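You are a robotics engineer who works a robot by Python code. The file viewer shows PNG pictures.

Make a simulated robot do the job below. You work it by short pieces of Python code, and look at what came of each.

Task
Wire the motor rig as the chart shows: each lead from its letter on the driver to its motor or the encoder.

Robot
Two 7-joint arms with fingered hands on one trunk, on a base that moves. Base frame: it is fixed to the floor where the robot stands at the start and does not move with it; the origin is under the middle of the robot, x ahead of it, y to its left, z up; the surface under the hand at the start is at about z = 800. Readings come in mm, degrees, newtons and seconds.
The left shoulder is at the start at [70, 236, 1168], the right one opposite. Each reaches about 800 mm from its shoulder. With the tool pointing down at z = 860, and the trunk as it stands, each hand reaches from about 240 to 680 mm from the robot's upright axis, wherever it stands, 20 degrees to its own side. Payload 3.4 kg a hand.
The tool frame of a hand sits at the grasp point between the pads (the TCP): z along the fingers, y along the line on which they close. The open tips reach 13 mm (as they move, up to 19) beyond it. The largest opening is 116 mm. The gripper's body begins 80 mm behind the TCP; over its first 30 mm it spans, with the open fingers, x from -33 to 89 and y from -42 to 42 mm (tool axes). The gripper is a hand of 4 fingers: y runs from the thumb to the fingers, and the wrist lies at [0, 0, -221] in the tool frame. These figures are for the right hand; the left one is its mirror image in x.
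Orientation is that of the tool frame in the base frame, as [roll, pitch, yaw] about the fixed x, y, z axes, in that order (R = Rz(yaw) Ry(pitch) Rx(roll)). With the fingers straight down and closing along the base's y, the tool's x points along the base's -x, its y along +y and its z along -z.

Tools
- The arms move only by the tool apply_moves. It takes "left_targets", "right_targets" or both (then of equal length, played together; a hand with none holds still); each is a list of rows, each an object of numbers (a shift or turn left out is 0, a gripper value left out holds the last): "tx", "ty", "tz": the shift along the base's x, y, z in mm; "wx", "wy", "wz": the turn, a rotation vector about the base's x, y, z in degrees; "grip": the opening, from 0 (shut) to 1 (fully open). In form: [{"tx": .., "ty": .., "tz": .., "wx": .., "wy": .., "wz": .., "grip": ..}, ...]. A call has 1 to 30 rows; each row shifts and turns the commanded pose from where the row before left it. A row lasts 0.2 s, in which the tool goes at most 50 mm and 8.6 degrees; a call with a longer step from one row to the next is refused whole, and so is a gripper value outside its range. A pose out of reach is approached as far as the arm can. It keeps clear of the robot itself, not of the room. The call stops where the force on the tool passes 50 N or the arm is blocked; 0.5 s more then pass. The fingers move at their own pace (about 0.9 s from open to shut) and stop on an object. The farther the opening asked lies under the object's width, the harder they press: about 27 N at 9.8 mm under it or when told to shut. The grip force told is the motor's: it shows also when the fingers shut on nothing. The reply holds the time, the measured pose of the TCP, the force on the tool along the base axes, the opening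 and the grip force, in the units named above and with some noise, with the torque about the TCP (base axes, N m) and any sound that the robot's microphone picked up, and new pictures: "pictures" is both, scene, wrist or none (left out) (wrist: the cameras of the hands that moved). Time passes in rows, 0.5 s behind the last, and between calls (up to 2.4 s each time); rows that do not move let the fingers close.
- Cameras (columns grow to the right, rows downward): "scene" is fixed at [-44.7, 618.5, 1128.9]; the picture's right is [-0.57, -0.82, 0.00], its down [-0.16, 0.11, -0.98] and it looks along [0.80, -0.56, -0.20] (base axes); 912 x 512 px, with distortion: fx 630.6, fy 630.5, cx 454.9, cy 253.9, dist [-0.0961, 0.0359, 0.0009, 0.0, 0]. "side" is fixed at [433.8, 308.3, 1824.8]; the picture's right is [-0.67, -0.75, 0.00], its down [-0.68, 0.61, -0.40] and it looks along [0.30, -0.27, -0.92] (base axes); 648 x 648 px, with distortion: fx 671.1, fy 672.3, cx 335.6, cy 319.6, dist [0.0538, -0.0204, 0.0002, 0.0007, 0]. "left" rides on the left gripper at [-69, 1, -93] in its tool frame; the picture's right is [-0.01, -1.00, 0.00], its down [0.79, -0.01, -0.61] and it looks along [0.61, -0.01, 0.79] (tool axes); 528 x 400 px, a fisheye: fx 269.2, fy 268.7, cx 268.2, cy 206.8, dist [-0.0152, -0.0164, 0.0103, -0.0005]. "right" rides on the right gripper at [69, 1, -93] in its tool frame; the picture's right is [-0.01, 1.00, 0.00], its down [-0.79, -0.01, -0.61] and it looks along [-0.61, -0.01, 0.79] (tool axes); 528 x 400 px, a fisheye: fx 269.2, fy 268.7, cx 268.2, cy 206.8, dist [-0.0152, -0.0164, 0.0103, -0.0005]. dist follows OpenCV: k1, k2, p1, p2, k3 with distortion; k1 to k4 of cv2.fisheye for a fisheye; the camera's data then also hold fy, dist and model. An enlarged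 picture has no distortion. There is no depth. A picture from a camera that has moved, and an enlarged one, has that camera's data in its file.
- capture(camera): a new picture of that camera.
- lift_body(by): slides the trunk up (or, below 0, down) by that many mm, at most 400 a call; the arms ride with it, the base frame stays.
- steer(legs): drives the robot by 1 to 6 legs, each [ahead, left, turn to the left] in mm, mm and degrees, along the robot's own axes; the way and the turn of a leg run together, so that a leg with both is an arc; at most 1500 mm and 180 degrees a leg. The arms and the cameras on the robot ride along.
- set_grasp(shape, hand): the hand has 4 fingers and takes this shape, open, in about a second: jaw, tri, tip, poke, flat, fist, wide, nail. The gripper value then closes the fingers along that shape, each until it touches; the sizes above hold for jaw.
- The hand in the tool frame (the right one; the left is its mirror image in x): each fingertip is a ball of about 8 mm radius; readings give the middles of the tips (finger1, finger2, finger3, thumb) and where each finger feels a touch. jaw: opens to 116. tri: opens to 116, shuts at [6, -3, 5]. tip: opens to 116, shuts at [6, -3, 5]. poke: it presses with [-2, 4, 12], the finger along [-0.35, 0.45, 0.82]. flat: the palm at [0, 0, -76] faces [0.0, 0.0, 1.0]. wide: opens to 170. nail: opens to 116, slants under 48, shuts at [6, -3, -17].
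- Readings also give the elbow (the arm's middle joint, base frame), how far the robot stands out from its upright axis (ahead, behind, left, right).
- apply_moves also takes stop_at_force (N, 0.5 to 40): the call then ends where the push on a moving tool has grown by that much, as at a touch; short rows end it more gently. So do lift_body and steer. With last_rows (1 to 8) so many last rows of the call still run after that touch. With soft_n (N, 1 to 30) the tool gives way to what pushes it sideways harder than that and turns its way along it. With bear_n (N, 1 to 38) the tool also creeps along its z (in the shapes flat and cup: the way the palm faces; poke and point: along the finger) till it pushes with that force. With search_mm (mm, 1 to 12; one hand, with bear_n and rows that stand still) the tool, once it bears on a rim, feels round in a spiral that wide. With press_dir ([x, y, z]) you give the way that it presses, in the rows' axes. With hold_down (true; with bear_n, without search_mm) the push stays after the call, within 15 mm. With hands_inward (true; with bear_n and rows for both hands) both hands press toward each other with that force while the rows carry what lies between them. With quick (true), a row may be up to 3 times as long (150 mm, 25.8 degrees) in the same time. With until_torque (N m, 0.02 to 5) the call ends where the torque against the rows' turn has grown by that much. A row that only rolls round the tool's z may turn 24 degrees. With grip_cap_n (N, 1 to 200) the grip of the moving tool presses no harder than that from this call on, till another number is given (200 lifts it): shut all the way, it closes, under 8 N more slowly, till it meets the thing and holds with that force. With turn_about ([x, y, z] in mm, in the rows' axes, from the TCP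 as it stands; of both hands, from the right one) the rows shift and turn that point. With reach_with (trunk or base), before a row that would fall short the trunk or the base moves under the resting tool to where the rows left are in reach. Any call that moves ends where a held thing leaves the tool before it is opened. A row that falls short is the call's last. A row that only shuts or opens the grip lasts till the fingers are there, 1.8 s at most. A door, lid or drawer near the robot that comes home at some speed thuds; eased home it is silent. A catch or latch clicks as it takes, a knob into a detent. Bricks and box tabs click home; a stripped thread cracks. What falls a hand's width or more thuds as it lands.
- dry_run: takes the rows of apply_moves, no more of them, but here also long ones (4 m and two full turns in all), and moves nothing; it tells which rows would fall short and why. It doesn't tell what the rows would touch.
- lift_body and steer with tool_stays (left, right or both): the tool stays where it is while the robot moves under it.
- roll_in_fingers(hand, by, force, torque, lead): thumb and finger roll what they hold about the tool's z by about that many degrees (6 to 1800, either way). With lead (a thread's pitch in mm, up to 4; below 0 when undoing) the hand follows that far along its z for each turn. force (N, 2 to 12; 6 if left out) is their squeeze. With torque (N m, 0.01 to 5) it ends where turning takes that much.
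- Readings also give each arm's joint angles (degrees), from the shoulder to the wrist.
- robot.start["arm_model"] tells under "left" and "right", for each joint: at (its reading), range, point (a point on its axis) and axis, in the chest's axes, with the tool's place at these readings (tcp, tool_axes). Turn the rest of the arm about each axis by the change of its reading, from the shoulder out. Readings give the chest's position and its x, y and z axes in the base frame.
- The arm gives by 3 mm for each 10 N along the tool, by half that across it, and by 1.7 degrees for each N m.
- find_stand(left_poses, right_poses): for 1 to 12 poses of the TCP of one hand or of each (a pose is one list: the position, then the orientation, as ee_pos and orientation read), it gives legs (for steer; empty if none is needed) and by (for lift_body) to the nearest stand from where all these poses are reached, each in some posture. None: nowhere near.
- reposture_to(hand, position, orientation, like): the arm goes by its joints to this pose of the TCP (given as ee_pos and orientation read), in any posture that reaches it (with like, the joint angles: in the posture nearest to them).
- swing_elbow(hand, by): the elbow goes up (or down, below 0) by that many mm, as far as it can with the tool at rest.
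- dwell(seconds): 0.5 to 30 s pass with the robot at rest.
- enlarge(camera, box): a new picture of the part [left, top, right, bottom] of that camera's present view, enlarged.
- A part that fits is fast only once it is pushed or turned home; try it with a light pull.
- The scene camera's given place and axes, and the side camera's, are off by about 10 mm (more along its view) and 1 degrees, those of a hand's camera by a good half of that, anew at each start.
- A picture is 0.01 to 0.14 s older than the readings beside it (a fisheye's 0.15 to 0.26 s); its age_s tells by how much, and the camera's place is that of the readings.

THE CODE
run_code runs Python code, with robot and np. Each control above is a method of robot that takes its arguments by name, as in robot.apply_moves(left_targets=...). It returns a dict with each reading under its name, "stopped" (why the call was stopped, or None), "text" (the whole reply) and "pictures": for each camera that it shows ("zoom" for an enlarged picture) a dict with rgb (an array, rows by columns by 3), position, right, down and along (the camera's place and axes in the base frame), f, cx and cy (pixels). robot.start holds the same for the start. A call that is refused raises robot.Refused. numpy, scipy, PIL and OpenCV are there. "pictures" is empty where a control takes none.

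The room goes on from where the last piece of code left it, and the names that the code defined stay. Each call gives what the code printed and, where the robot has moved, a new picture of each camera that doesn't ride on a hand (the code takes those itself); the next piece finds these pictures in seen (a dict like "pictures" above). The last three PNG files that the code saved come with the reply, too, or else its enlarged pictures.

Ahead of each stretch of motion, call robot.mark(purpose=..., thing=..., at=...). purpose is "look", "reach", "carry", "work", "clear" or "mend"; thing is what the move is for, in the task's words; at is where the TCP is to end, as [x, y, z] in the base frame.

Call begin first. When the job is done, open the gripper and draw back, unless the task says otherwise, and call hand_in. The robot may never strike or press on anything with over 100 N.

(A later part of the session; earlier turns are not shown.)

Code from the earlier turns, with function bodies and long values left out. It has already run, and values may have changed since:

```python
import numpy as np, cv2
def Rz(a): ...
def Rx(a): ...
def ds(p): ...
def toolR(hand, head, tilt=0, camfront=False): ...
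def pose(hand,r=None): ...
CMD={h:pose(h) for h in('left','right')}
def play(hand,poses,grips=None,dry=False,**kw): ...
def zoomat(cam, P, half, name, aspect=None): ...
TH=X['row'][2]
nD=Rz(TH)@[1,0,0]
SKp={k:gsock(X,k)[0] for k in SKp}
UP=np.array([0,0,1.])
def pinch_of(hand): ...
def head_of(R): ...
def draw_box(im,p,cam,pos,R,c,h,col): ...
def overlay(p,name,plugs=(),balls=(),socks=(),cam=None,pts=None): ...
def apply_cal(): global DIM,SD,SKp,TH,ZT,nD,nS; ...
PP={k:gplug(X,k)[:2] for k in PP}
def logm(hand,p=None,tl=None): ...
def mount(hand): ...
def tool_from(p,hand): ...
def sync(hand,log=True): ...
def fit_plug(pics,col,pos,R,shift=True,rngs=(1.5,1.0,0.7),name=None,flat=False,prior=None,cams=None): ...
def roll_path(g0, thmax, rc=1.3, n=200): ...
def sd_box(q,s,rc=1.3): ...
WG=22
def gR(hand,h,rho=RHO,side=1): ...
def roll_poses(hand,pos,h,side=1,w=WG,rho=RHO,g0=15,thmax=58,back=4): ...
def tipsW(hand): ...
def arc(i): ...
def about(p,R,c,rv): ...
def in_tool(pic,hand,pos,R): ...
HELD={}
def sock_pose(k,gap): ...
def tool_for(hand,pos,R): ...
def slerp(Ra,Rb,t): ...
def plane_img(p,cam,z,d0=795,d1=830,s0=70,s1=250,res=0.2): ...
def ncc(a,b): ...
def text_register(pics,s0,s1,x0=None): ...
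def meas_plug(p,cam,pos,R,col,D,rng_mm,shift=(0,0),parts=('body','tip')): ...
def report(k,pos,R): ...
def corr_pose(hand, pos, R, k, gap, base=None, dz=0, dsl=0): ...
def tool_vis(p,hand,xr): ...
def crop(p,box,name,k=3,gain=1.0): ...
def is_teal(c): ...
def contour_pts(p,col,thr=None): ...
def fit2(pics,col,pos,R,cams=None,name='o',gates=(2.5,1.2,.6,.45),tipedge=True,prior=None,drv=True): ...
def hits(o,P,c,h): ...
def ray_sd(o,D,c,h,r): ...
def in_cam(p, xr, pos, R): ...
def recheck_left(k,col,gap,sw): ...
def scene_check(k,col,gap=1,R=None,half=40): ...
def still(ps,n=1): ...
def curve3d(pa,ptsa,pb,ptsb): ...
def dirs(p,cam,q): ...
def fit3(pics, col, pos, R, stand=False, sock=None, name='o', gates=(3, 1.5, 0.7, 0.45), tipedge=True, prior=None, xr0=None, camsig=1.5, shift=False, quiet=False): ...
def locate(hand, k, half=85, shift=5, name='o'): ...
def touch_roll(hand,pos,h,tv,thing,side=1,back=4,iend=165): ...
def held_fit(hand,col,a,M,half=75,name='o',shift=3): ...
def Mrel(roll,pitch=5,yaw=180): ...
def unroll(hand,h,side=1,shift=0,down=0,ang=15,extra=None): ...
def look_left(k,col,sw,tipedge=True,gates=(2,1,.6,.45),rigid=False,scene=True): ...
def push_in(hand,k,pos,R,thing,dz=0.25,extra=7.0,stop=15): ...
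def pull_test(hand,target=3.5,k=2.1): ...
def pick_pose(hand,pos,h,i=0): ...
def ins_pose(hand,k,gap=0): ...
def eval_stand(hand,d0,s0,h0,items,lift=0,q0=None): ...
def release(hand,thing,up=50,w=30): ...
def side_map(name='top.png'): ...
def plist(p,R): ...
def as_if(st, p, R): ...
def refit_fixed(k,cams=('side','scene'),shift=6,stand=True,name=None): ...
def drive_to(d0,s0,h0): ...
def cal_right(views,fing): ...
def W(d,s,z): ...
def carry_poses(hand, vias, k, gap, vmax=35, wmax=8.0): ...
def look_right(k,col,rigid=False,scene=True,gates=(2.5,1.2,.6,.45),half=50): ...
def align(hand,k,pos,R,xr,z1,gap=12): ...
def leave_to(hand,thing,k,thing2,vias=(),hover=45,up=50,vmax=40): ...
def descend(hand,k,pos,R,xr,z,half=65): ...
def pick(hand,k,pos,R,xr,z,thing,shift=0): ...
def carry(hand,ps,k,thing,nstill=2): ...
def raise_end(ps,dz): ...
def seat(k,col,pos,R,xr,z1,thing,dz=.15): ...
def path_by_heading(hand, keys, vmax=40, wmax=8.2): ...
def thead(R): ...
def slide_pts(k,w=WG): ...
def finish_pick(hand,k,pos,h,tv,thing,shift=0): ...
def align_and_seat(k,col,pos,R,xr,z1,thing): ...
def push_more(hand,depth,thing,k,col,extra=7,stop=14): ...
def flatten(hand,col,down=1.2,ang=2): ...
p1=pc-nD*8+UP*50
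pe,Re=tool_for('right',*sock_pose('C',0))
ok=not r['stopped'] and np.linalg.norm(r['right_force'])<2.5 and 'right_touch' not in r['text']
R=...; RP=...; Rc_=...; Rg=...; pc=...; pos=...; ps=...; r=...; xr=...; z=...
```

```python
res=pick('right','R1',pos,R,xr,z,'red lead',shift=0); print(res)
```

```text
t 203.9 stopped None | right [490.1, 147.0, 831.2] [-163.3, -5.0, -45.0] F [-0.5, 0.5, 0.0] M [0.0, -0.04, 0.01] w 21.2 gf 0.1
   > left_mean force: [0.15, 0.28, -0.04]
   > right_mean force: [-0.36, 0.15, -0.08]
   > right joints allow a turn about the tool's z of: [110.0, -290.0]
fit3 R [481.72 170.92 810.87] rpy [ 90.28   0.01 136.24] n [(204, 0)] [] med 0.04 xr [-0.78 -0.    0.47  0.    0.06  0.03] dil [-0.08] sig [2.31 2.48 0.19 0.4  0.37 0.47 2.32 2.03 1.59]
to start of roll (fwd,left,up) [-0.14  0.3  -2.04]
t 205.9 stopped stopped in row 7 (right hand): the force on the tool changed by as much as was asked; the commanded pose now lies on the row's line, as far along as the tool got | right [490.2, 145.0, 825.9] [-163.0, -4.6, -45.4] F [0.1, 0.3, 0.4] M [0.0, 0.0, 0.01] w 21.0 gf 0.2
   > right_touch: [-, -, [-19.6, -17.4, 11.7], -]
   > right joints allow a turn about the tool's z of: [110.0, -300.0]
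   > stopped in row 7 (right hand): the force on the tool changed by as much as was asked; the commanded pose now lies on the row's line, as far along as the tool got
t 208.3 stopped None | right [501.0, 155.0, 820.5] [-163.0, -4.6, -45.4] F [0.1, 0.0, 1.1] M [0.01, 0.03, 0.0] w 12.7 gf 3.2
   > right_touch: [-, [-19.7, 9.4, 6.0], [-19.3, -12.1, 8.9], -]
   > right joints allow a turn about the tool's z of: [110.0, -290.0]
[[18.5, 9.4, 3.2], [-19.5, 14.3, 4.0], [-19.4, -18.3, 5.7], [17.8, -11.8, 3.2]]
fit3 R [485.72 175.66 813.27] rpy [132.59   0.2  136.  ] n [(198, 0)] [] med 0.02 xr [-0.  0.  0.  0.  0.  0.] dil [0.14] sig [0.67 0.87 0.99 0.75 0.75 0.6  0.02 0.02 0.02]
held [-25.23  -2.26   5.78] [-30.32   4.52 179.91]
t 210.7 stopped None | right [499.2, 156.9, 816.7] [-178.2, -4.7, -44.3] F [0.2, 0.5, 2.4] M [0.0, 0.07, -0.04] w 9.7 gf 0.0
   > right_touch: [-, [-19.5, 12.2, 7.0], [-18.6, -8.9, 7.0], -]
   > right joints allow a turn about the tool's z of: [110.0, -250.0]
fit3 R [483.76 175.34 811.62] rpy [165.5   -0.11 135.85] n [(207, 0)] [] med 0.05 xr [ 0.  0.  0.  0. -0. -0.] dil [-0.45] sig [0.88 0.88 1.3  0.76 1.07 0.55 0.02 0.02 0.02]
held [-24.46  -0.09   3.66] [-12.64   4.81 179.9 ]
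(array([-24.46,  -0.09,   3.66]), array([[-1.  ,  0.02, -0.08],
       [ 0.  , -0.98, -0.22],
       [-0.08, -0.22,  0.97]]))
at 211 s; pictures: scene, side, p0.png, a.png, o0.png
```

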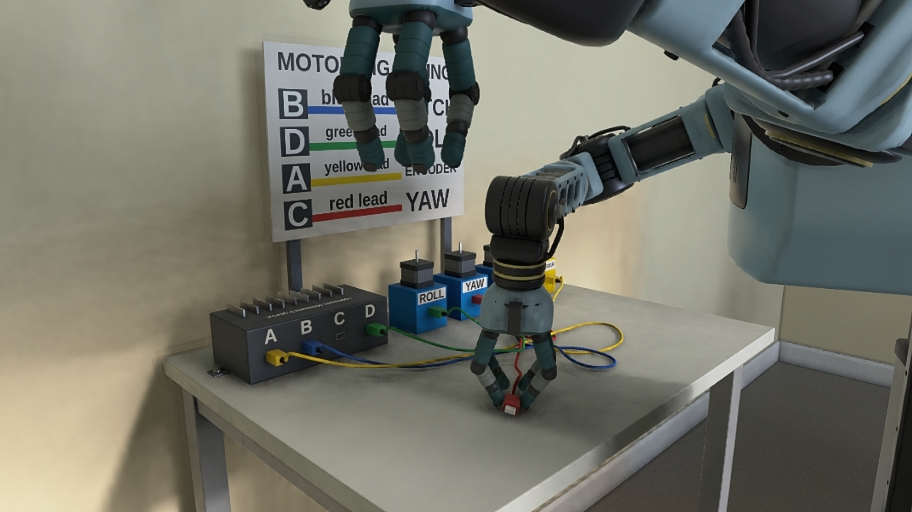

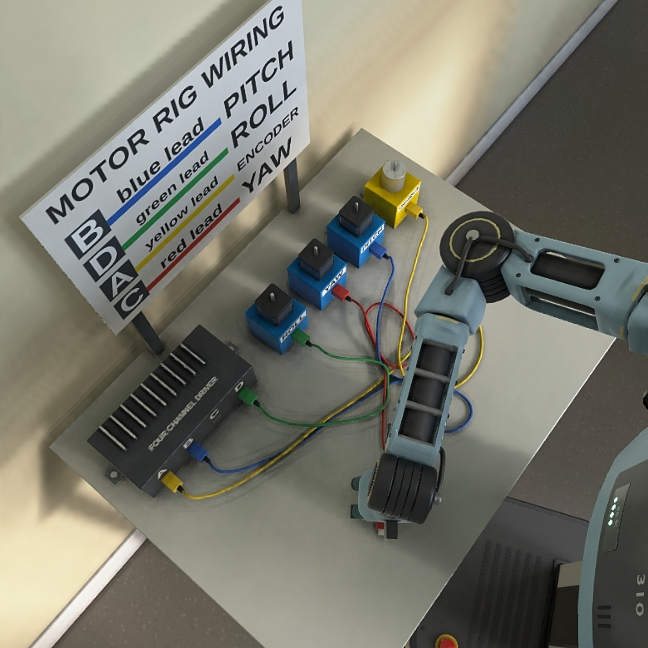

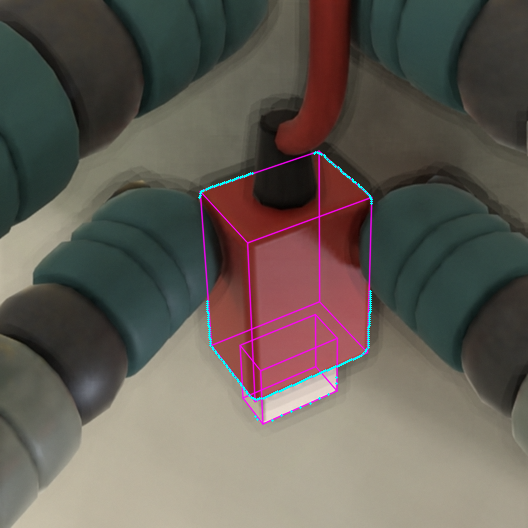

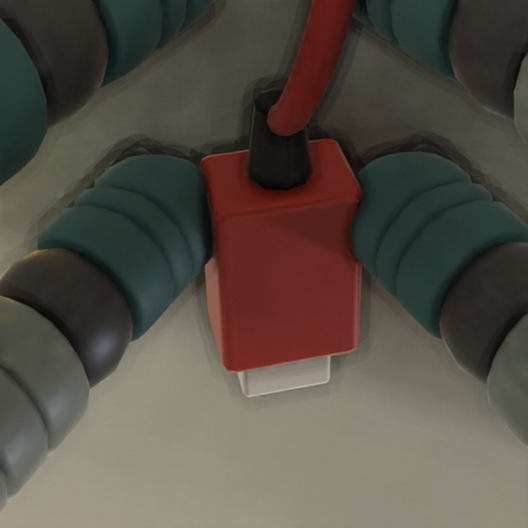

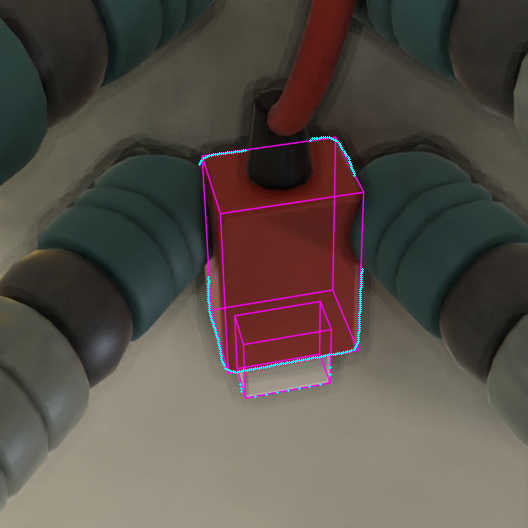

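```python
r=play('right',[CMD['right']],[0],grip_cap_n=18); print(r['right_fingertips'])
a,M=HELD['right']; HELD['right']=held_fit('right','R',a,slerp(M,Mrel(-2,6,179),.6),half=60)
```

```text
t 212.0 stopped None | right [500.6, 156.6, 815.9] [-178.2, -4.8, -44.3] F [-0.9, 0.4, 0.1] M [0.03, 0.02, 0.0] w 0.0 gf 17.6
   > left_mean force: [-0.03, -0.02, 0.11]
   > right_mean force: [0.17, 0.37, 1.77]
   > right_touch: [-, [-18.8, 9.6, 3.8], [-18.6, -9.5, 6.0], -]
   > right joints allow a turn about the tool's z of: [110.0, -250.0]
[[18.8, 7.6, 5.9], [-18.9, 14.9, 4.9], [-18.8, -15.1, 4.5], [18.1, -1.9, 6.5]]
fit3 R [484.6  174.01 811.16] rpy [168.99   0.11 136.01] n [(215, 0)] [] med 0.06 xr [ 0.  0.  0.  0. -0. -0.] dil [-0.61] sig [1.02 1.02 1.58 0.9  1.27 0.58 0.02 0.02 0.02]
held [-24.36  -0.1    2.74] [ -9.19   4.65 179.83]
at 212 s; pictures: scene, side, a.png, o0.png
```

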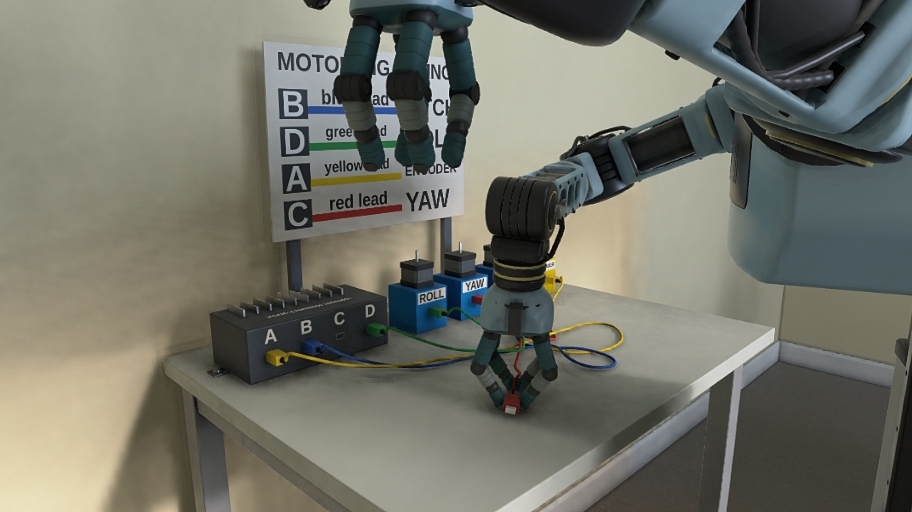

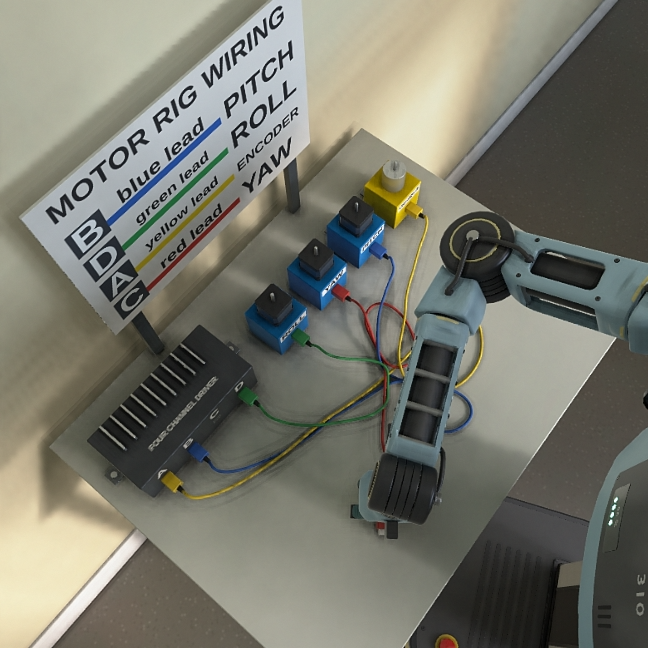

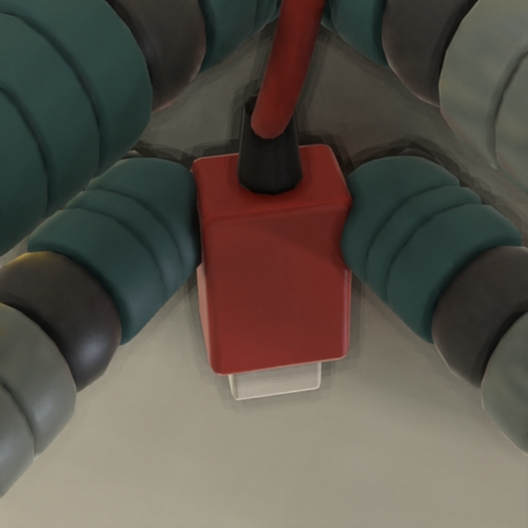

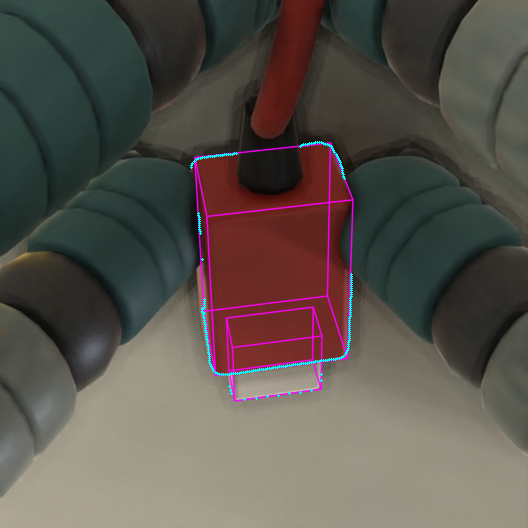

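```python
HELD['right']=(HELD['right'][0],slerp(HELD['right'][1],Mrel(-3,6,179),.5))
vias=[(516,97,848,118),(590,126,866,75),(675,135,864,25),(722,134,850,4)]
ps=raise_end(carry_poses('right',vias,'C',21),2); print(len(ps))
for p,RR in ps: print(ds(p).round(),round(thead(RR)-TH))
pe,Re=tool_for('right',*sock_pose('C',-7))
_=play('right',ps+[(pe,Re)],dry=True)
```

```text
19
[521.  71. 824.] 126
[523.  73. 841.] 123
[529.  77. 855.] 115
[537.  82. 861.] 107
[548.  87. 866.] 99
[559.  93. 869.] 91
[571.  98. 871.] 84
[582. 102. 872.] 76
[593. 106. 872.] 68
[603. 109. 872.] 60
[613. 113. 872.] 52
[624. 117. 872.] 44
[635. 120. 872.] 36
[648. 124. 871.] 28
[662. 127. 870.] 20
[676. 129. 865.] 12
[699. 132. 857.] 4
[720. 133. 847.] 1
[729. 134. 843.] 0
every row is in reach
right fingertips at the last pose, as now bent (base frame): [[704.0, 263.0, 835.0], [741.0, 276.0, 834.0], [745.0, 249.0, 830.0], [707.0, 254.0, 835.0]]
at 212 s; pictures: scene, side
```

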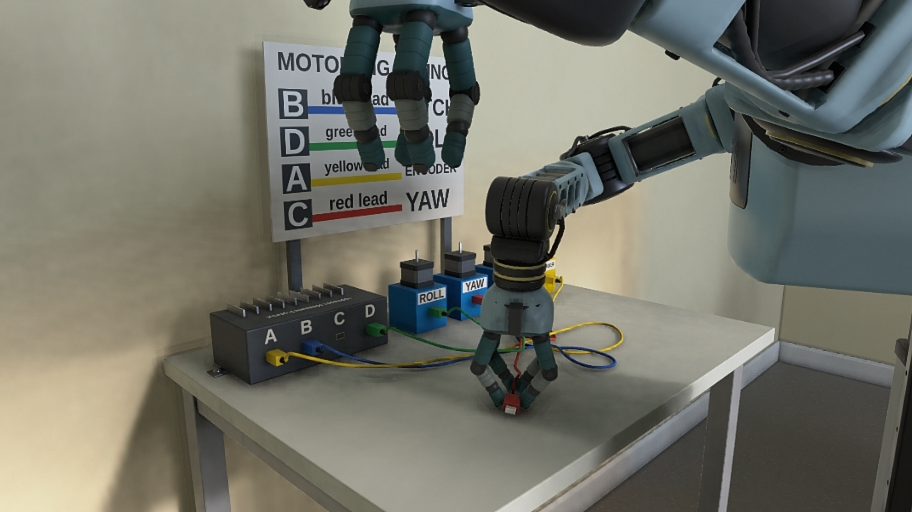

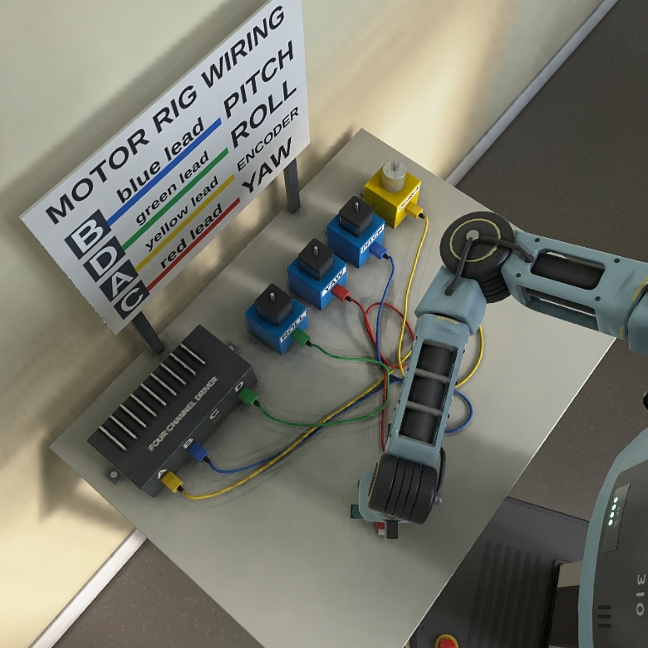

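```python
robot.mark(purpose='carry',thing='red lead',at=list(map(float,tool_for('right',*sock_pose('C',0))[0])))
pp=still(ps,2); r=play('right',pp,[0]*len(pp),grip_cap_n=18); print(r['right_fingertips'],r['right_joint angles']); logm('right')
print(ds(pose('right')[0]),ds(ps[-1][0]))
if not r['stopped']: pos,R,xr,z1=look_right('C','R')
```

```text
t 216.6 stopped None | right [696.4, 254.3, 839.6] [174.1, -5.2, -170.8] F [0.2, 0.2, -0.8] M [0.0, -0.03, 0.01] w 0.0 gf 17.8
   > left_mean force: [0.15, 0.2, -0.14]
   > right_mean force: [0.51, 0.13, 0.04]
   > right_touch: [-, [-18.5, 8.6, 4.7], [-19.4, -9.6, 4.8], -]
   > right joints allow a turn about the tool's z of: [20.0, -320.0]
[[18.8, 7.6, 5.9], [-19.5, 14.0, 3.5], [-19.8, -14.2, 4.7], [17.5, -1.8, 4.7]] [68.3, 10.8, -69.4, 55.5, -109.3, 87.6, 153.4]
[729.48 132.27 839.6 ] [729.39 133.5  842.89]
fit3 R [722.58 260.2  834.91] rpy [179.96   0.34   9.09] n [(250, 0), (57, 0)] [28] med 0.04 xr [ 1.42  0.18  2.67  0.02 -0.05  0.03] dil [0.12 0.13] sig [0.27 0.11 0.15 0.59 0.42 0.38 0.64 0.61 0.64]
socket C tip off d,s,z [-10.11  -0.29  -1.12] roll,pitch,yaw [-0.04  0.34 -0.69]
held [-25.25  -0.14   2.87] [ -5.92   4.86 179.58]
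at 217 s; pictures: scene, side, w3.png, o0.png, o1.png
```

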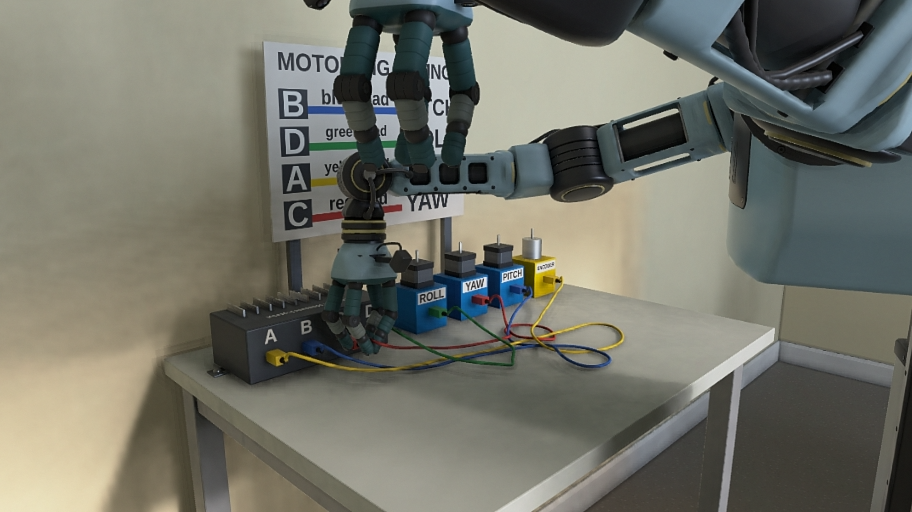

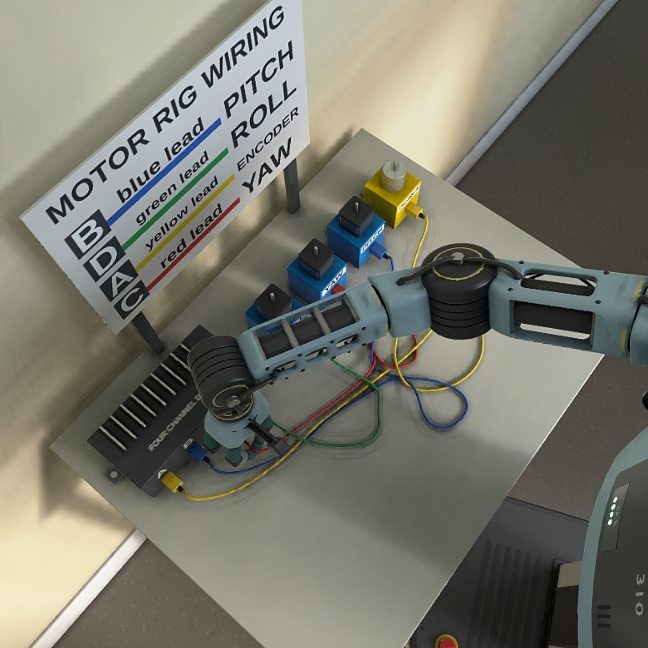

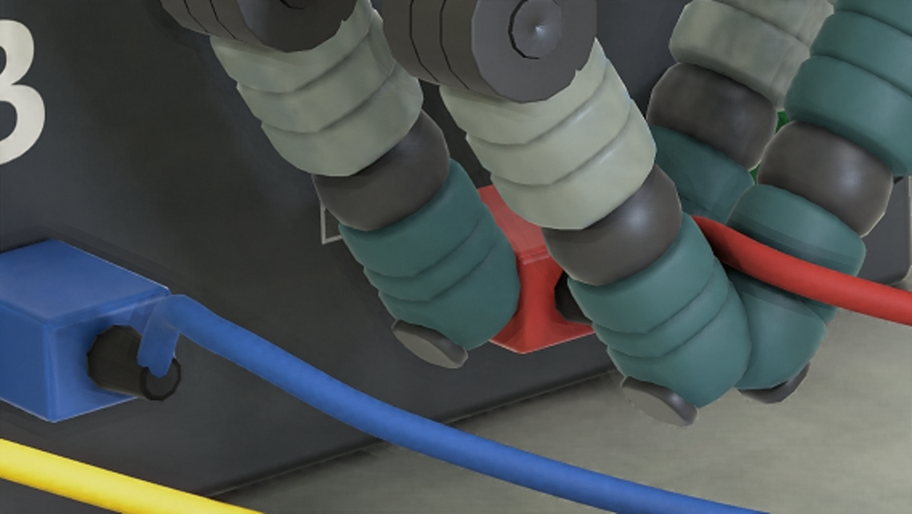

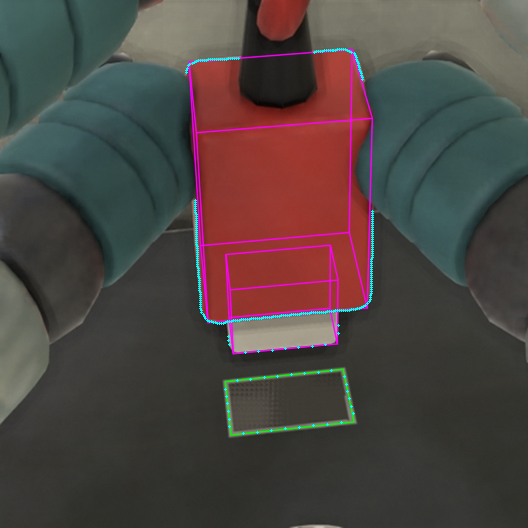

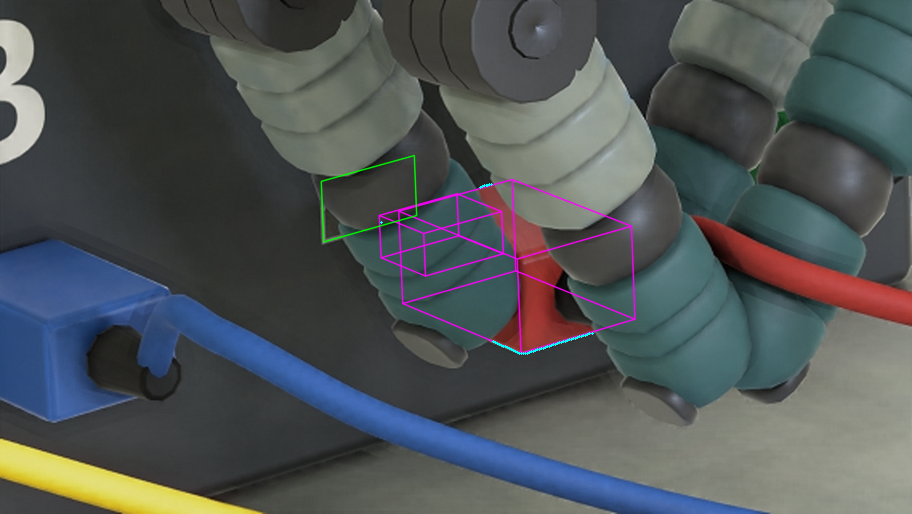

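```python
pull_test.__defaults__=(3.5,1.7)
align_and_seat('C','R',pos,R,xr,z1,'red lead')
```

```text
socket C tip off d,s,z [-10.11  -0.29  -1.12] roll,pitch,yaw [-0.04  0.34 -0.69]
t 218.3 stopped None | right [703.6, 255.7, 841.7] [173.8, -5.0, -170.0] F [-0.3, 0.0, -1.0] M [-0.01, -0.01, 0.03] w 0.0 gf 18.1
   > left_mean force: [-0.07, 0.14, 0.02]
   > right_mean force: [0.13, -0.1, -0.18]
   > right_touch: [-, [-19.1, 9.4, 4.0], [-18.3, -9.3, 5.2], -]
   > right joints allow a turn about the tool's z of: [20.0, -320.0]
fit3 R [728.26 261.44 835.69] rpy [-179.77    0.31    9.88] n [(247, 0), (59, 0)] [18] med 0.04 xr [ 1.01  0.09  1.85  0.   -0.    0.03] dil [0.12 0.22] sig [0.23 0.1  0.14 0.37 0.32 0.31 0.61 0.61 0.35]
socket C tip off d,s,z [-4.29  0.25 -0.32] roll,pitch,yaw [0.23 0.31 0.1 ]
held [-25.23  -0.14   2.82] [ -5.88   4.81 179.57]
socket C tip off d,s,z [-4.29  0.25 -0.32] roll,pitch,yaw [0.23 0.31 0.1 ]
socket C tip off d,s,z [-4.29  0.25 -0.32] roll,pitch,yaw [0.23 0.31 0.1 ]
t 221.8 stopped stopped in row 14 (right hand): the force on the tool changed by as much as was asked; the commanded pose now lies on the row's line, as far along as the tool got | right [714.4, 258.4, 841.7] [174.4, -5.2, -170.0] F [-5.5, -3.0, 1.2] M [-0.01, 0.02, 0.01] w 0.0 gf 17.9
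   > right_touch: [-, [-19.5, 8.9, 4.5], [-19.9, -8.6, 5.2], -]
   > right joints allow a turn about the tool's z of: [30.0, -320.0]
   > heard: snap
   > stopped in row 14 (right hand): the force on the tool changed by as much as was asked; the commanded pose now lies on the row's line, as far along as the tool got
t 222.8 stopped None | right [714.2, 257.0, 841.4] [174.1, -4.7, -169.9] F [4.5, 0.4, 0.6] M [-0.01, -0.01, 0.05] w 0.0 gf 18.4
   > left_mean force: [-0.08, 0.14, 0.1]
   > right_mean force: [3.39, 0.74, 1.33]
   > right_touch: [-, [-19.2, 8.8, 4.7], [-19.4, -9.1, 5.1], -]
   > right joints allow a turn about the tool's z of: [20.0, -320.0]
pull 4.5 N
fit2 R [741.23 263.46 835.52] rpy [179.82  -0.42   9.85] n [(54, 0)] med 0.01 dil [0.44] sig [0.5  0.16 0.22 0.59 0.67 0.62]
socket C tip off d,s,z [ 8.83  0.03 -0.23] roll,pitch,yaw [-0.18 -0.42  0.07]
at 223 s; pictures: scene, side, w3.png, o0.png, a.png
```

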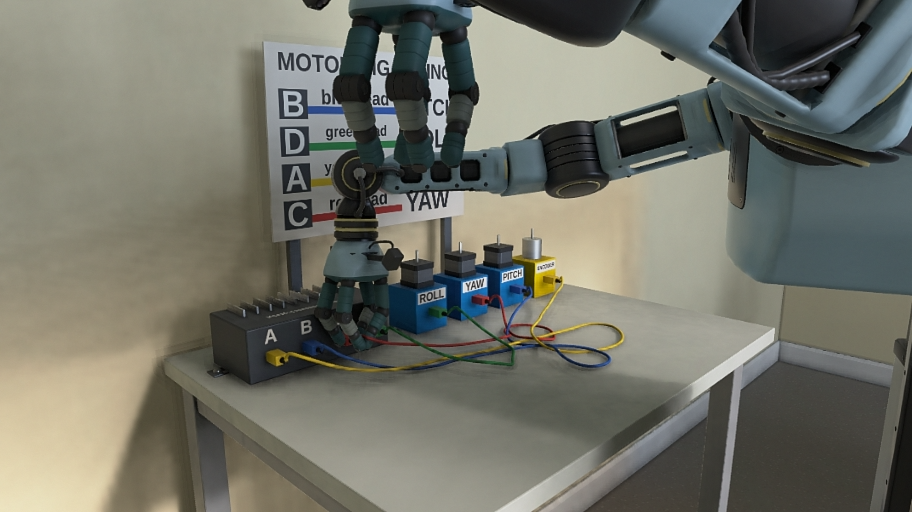

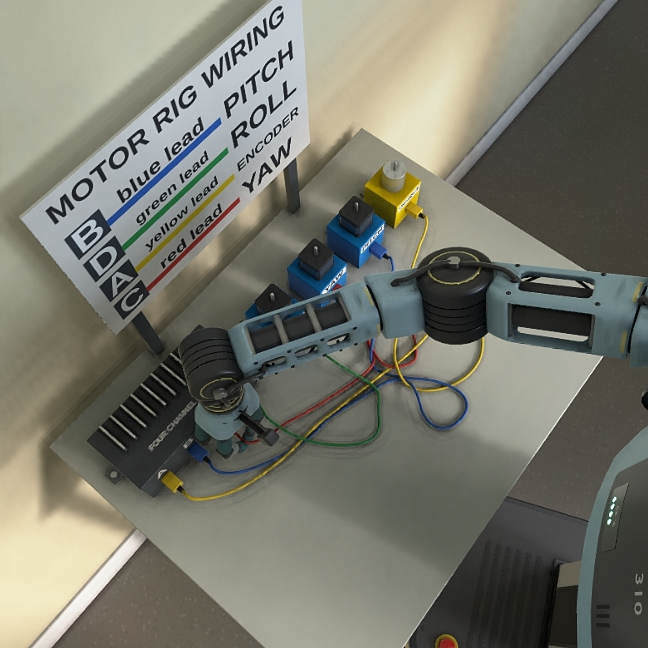

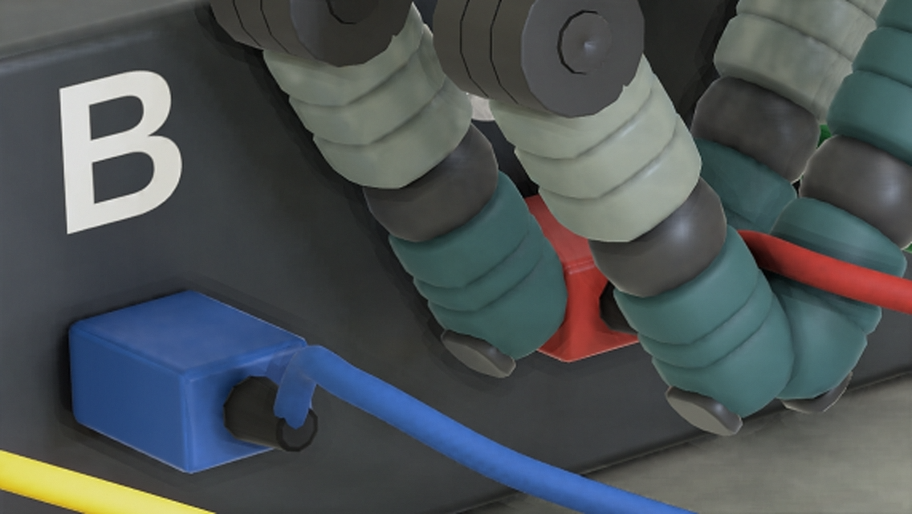

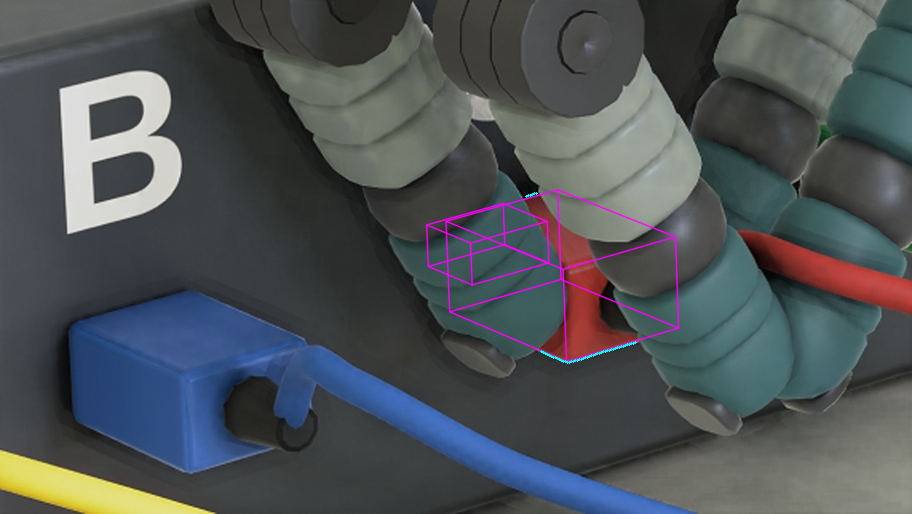

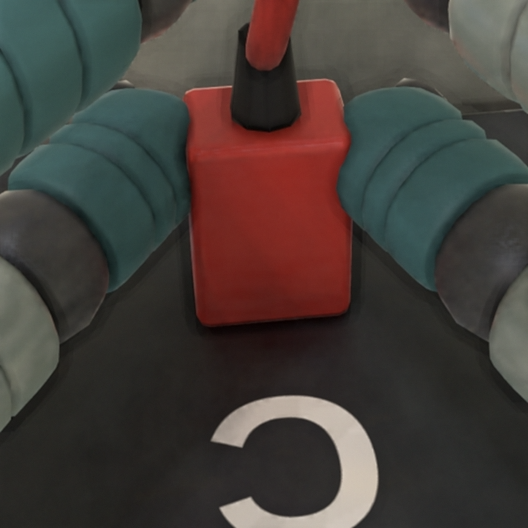

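```python
pc,Rc_=CMD['right']; goal=W(600,-20,985)
ps=release('right','red lead'); ps=[ps[0]]+ps
robot.mark(purpose='clear',thing='red lead',at=list(map(float,goal)))
back=path_by_heading('right',[(ps[-1][0],thead(Rc_),Rc_),(W(690,85,945),15,toolR('right',15,-3)),(goal,22,toolR('right',22,0))])
d=play('right',ps+back,dry=True)
if 'every row is in reach' in d['text']:
    r=play('right',ps,[32/116]*len(ps),grip_cap_n=20)
    if not r['stopped'] and np.linalg.norm(r['right_force'])<2.5 and 'right_touch' not in r['text']:
        r=play('right',back,[None,None]+[1.0]*(len(back)-2))
_=zoomat('scene',W(775,160,838),95,'f1'); _=zoomat('scene',W(775,-190,838),130,'f2'); side_map()
```

```text
every row is in reach
right fingertips at the last pose, as now bent (base frame): [[577.0, 82.0, 978.0], [610.0, 102.0, 981.0], [620.0, 76.0, 979.0], [582.0, 73.0, 979.0]]
t 224.5 stopped None | right [703.2, 255.2, 891.4] [174.1, -4.7, -169.9] F [0.1, -0.6, -0.3] M [-0.01, 0.02, 0.02] w 32.3 gf 0.1
   > right joints allow a turn about the tool's z of: [20.0, -320.0]
t 226.5 stopped None | right [598.2, 82.1, 984.4] [179.6, 0.5, -157.8] F [-0.1, -0.6, -0.5] M [0.0, 0.0, 0.0] w 115.6 gf 0.0
   > right joints allow a turn about the tool's z of: [0.0, -340.0]
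at 226 s; pictures: scene, side, f1.png, f2.png, top.png
```

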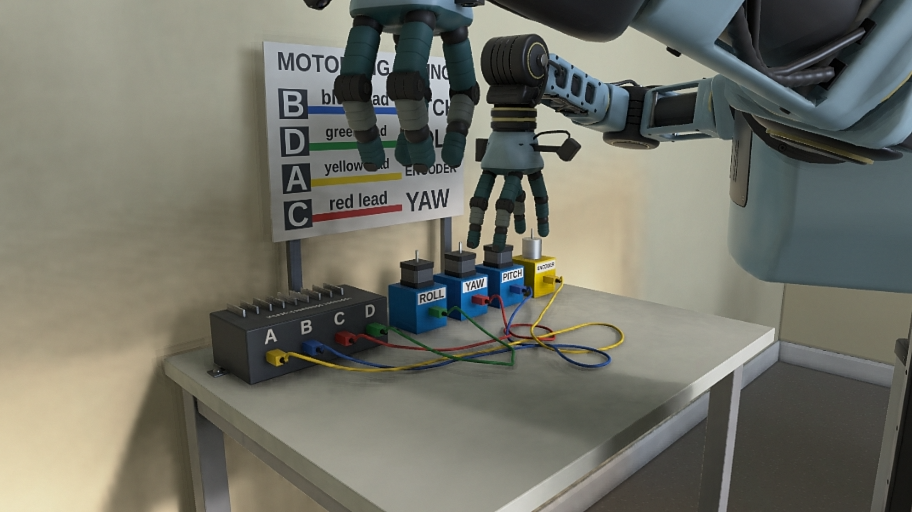

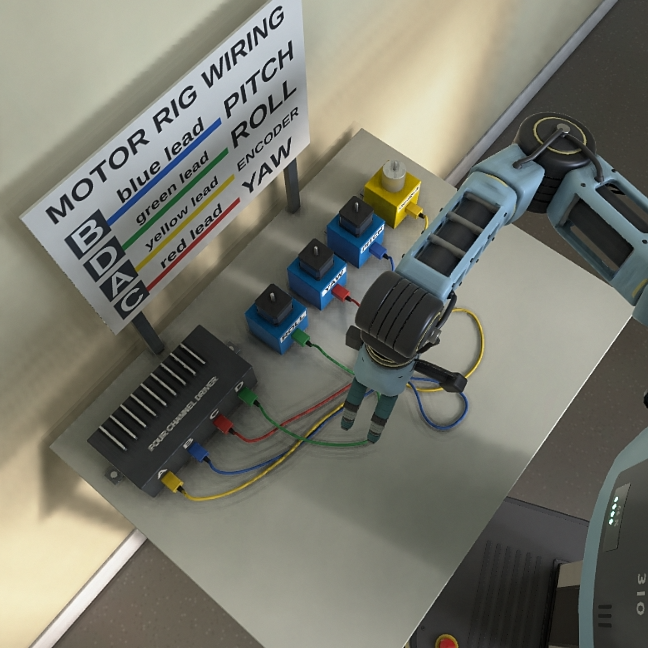

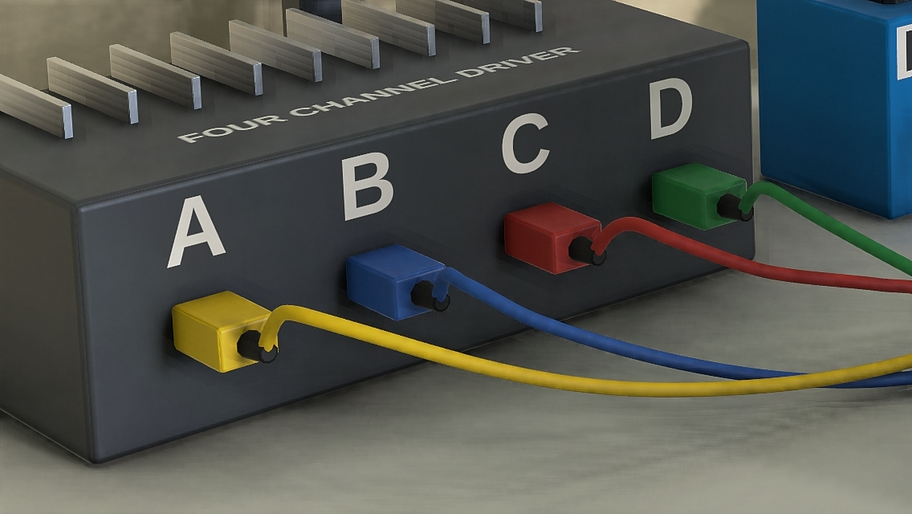

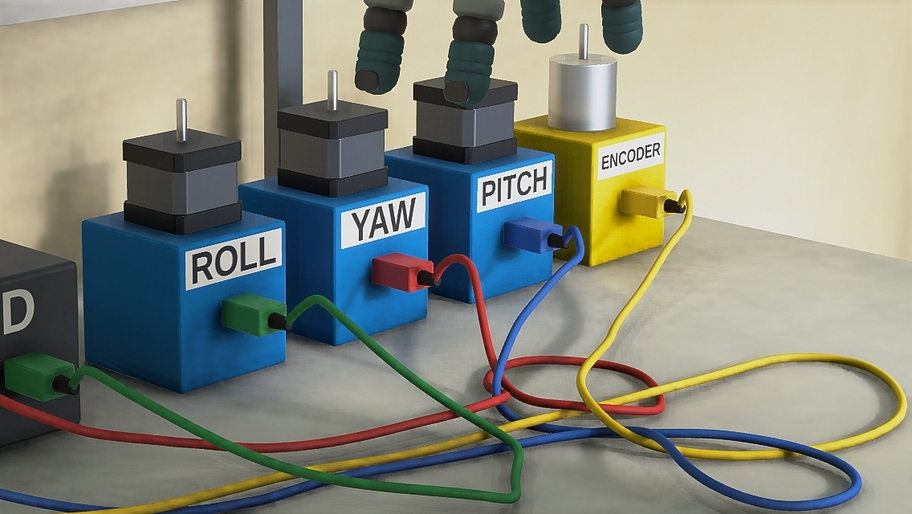

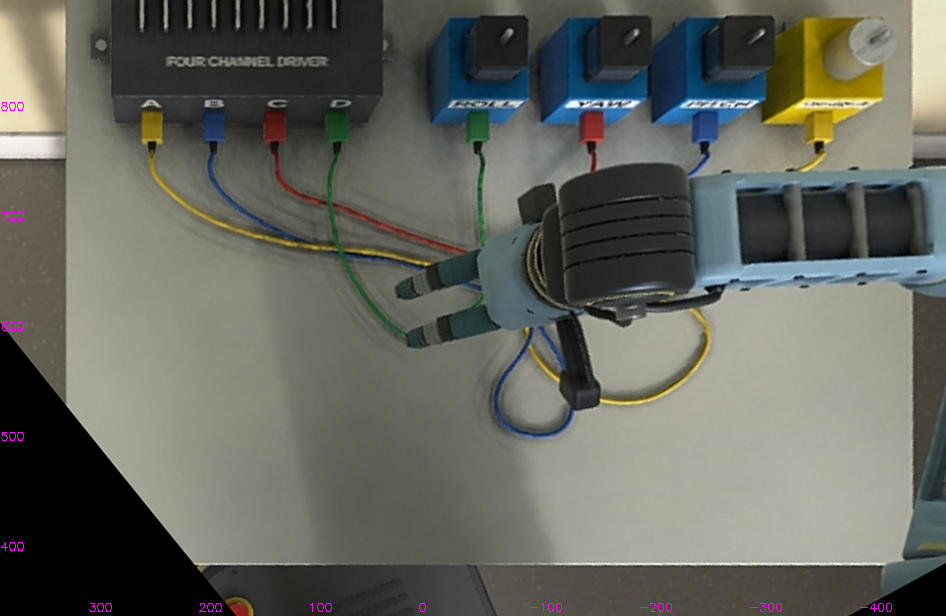

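```python
from PIL import Image
tiles=[]
for k,c in [('A','Y'),('B','B'),('C','R'),('D','G'),('ROLL','G'),('YAW','R'),('PITCH','B'),('ENC','Y')]:
    try: scene_check(k,c,0)
    except Exception as e: print(k,'fit failed',e)
    z=zoomat('scene',SKp[k]-nD*12+UP*8,38,'t'); im=Image.fromarray(np.asarray(z['rgb']).astype('uint8')); w,h=im.size
    tiles.append(im.crop((w//2-h//2,0,w//2+h//2,h)).resize((300,300)))
M_=Image.new('RGB',(1200,600))
for i,t in enumerate(tiles): M_.paste(t,((i%4)*300,(i//4)*300))
_=robot.enlarge(camera='side',box=[10,0,330,340]); Image.fromarray(np.asarray(_['pictures']['zoom']['rgb']).astype('uint8')).save('chart.png')
M_.save('all8.png')
```

```text
fit2 Y [721.98 370.22 836.  ] rpy [179.87   0.23  10.16] n [(280, 0)] med 0.03 dil [1.89] sig [0.4  0.13 0.15 0.42 0.3  0.42]
socket A tip off d,s,z [8.   0.15 0.02] roll,pitch,yaw [-0.13  0.23  0.37]
fit2 B [731.34 316.83 836.08] rpy [179.79   0.05  10.05] n [(268, 0)] med 0.04 dil [1.06] sig [0.36 0.14 0.14 0.44 0.29 0.46]
socket B tip off d,s,z [8.15 0.11 0.16] roll,pitch,yaw [-0.21  0.05  0.27]
fit2 R [741.29 263.48 835.55] rpy [-179.87   -0.21   10.16] n [(267, 0)] med 0.04 dil [1.23] sig [0.32 0.14 0.12 0.42 0.3  0.49]
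socket C tip off d,s,z [ 8.89  0.15 -0.27] roll,pitch,yaw [ 0.13 -0.21  0.37]
fit2 G [749.67 209.81 835.99] rpy [-179.77   -0.05   10.64] n [(250, 0)] med 0.05 dil [0.43] sig [0.3  0.15 0.11 0.42 0.31 0.71]
socket D tip off d,s,z [8.03 0.32 0.11] roll,pitch,yaw [ 0.23 -0.05  0.86]
fit2 G [771.08  87.11 835.9 ] rpy [-179.58    0.11   10.38] n [(253, 0)] med 0.05 dil [-0.55] sig [0.25 0.15 0.09 0.45 0.3  0.67]
socket ROLL tip off d,s,z [ 8.28  0.22 -0.04] roll,pitch,yaw [0.42 0.11 0.6 ]
fit2 R [788.18 -11.73 835.9 ] rpy [-179.25    0.19   10.49] n [(247, 0)] med 0.04 dil [0.64] sig [0.24 0.16 0.08 0.51 0.31 0.84]
socket YAW tip off d,s,z [ 8.34  0.27 -0.06] roll,pitch,yaw [0.75 0.19 0.7 ]
fit2 B [ 805.33 -110.78  835.53] rpy [-179.94   -0.04    9.77] n [(36, 0)] med 0.04 dil [-0.47] sig [0.29 0.17 0.17 0.63 0.63 0.63]
socket PITCH tip off d,s,z [ 8.41 -0.01 -0.35] roll,pitch,yaw [ 0.06 -0.04 -0.02]
fit2 Y [ 822.23 -209.79  836.08] rpy [-179.84    0.02    9.74] n [(49, 0)] med 0.03 dil [-0.54] sig [0.27 0.17 0.15 0.63 0.62 0.63]
socket ENC tip off d,s,z [ 8.24 -0.02  0.18] roll,pitch,yaw [ 0.16  0.02 -0.04]
at 226 s; pictures: t.png, chart.png, all8.png
```

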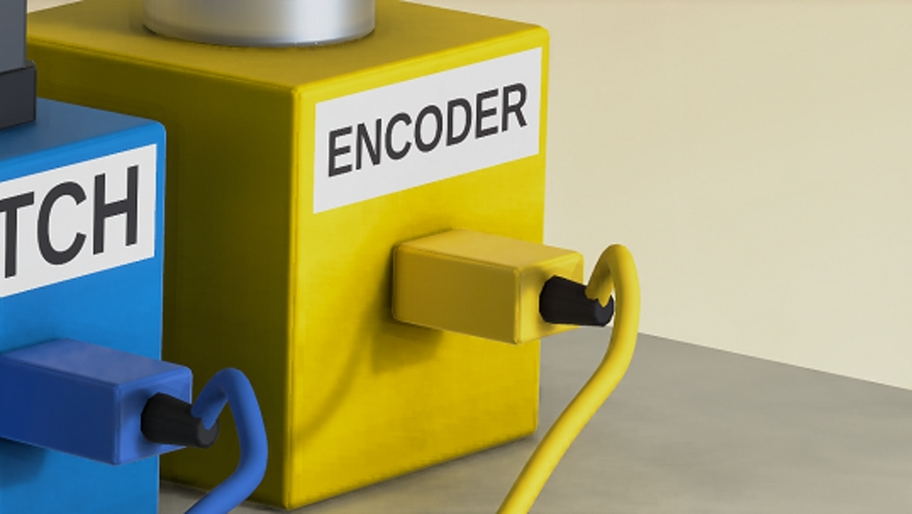

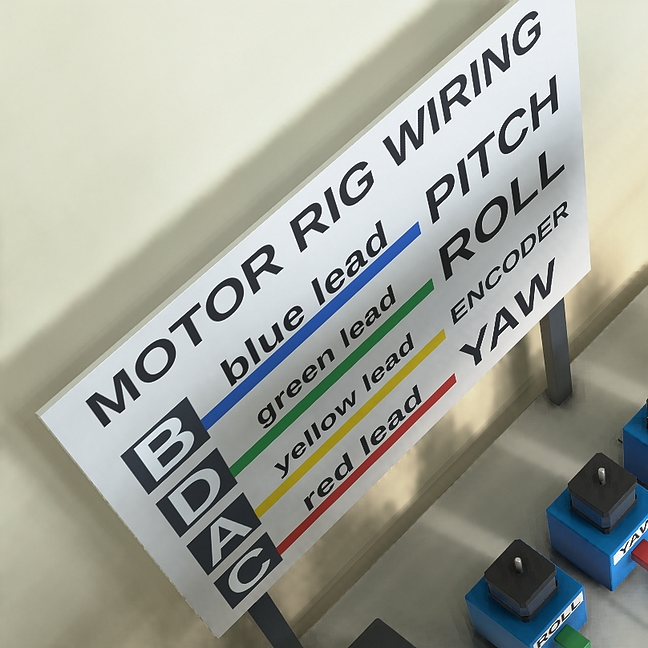

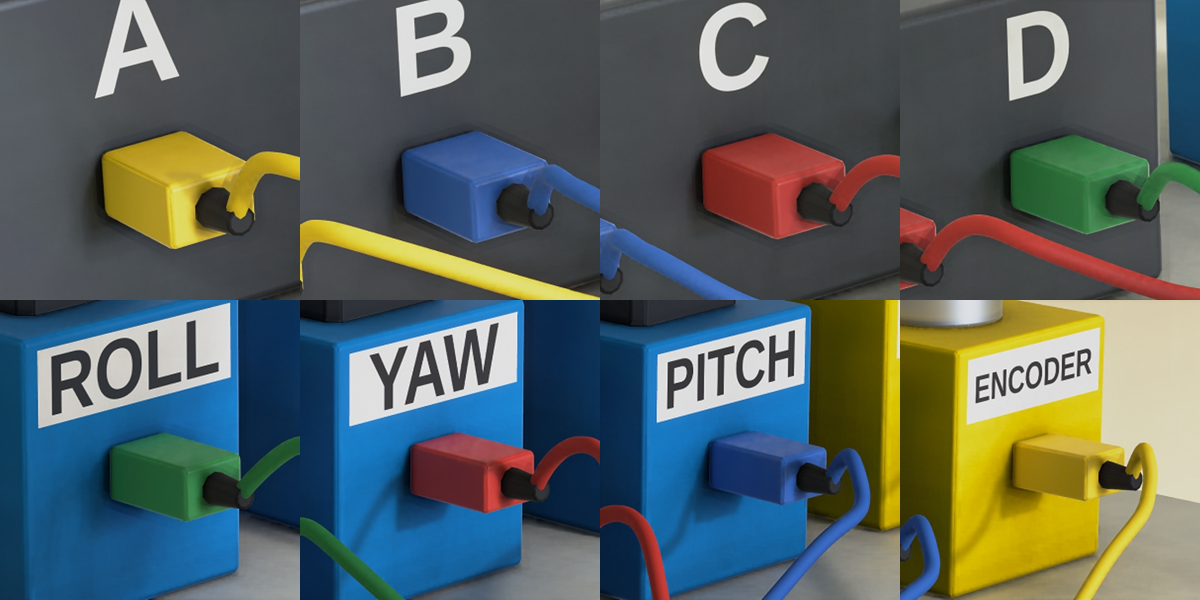

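Request:
hand_in()

```text
Handed in.
```

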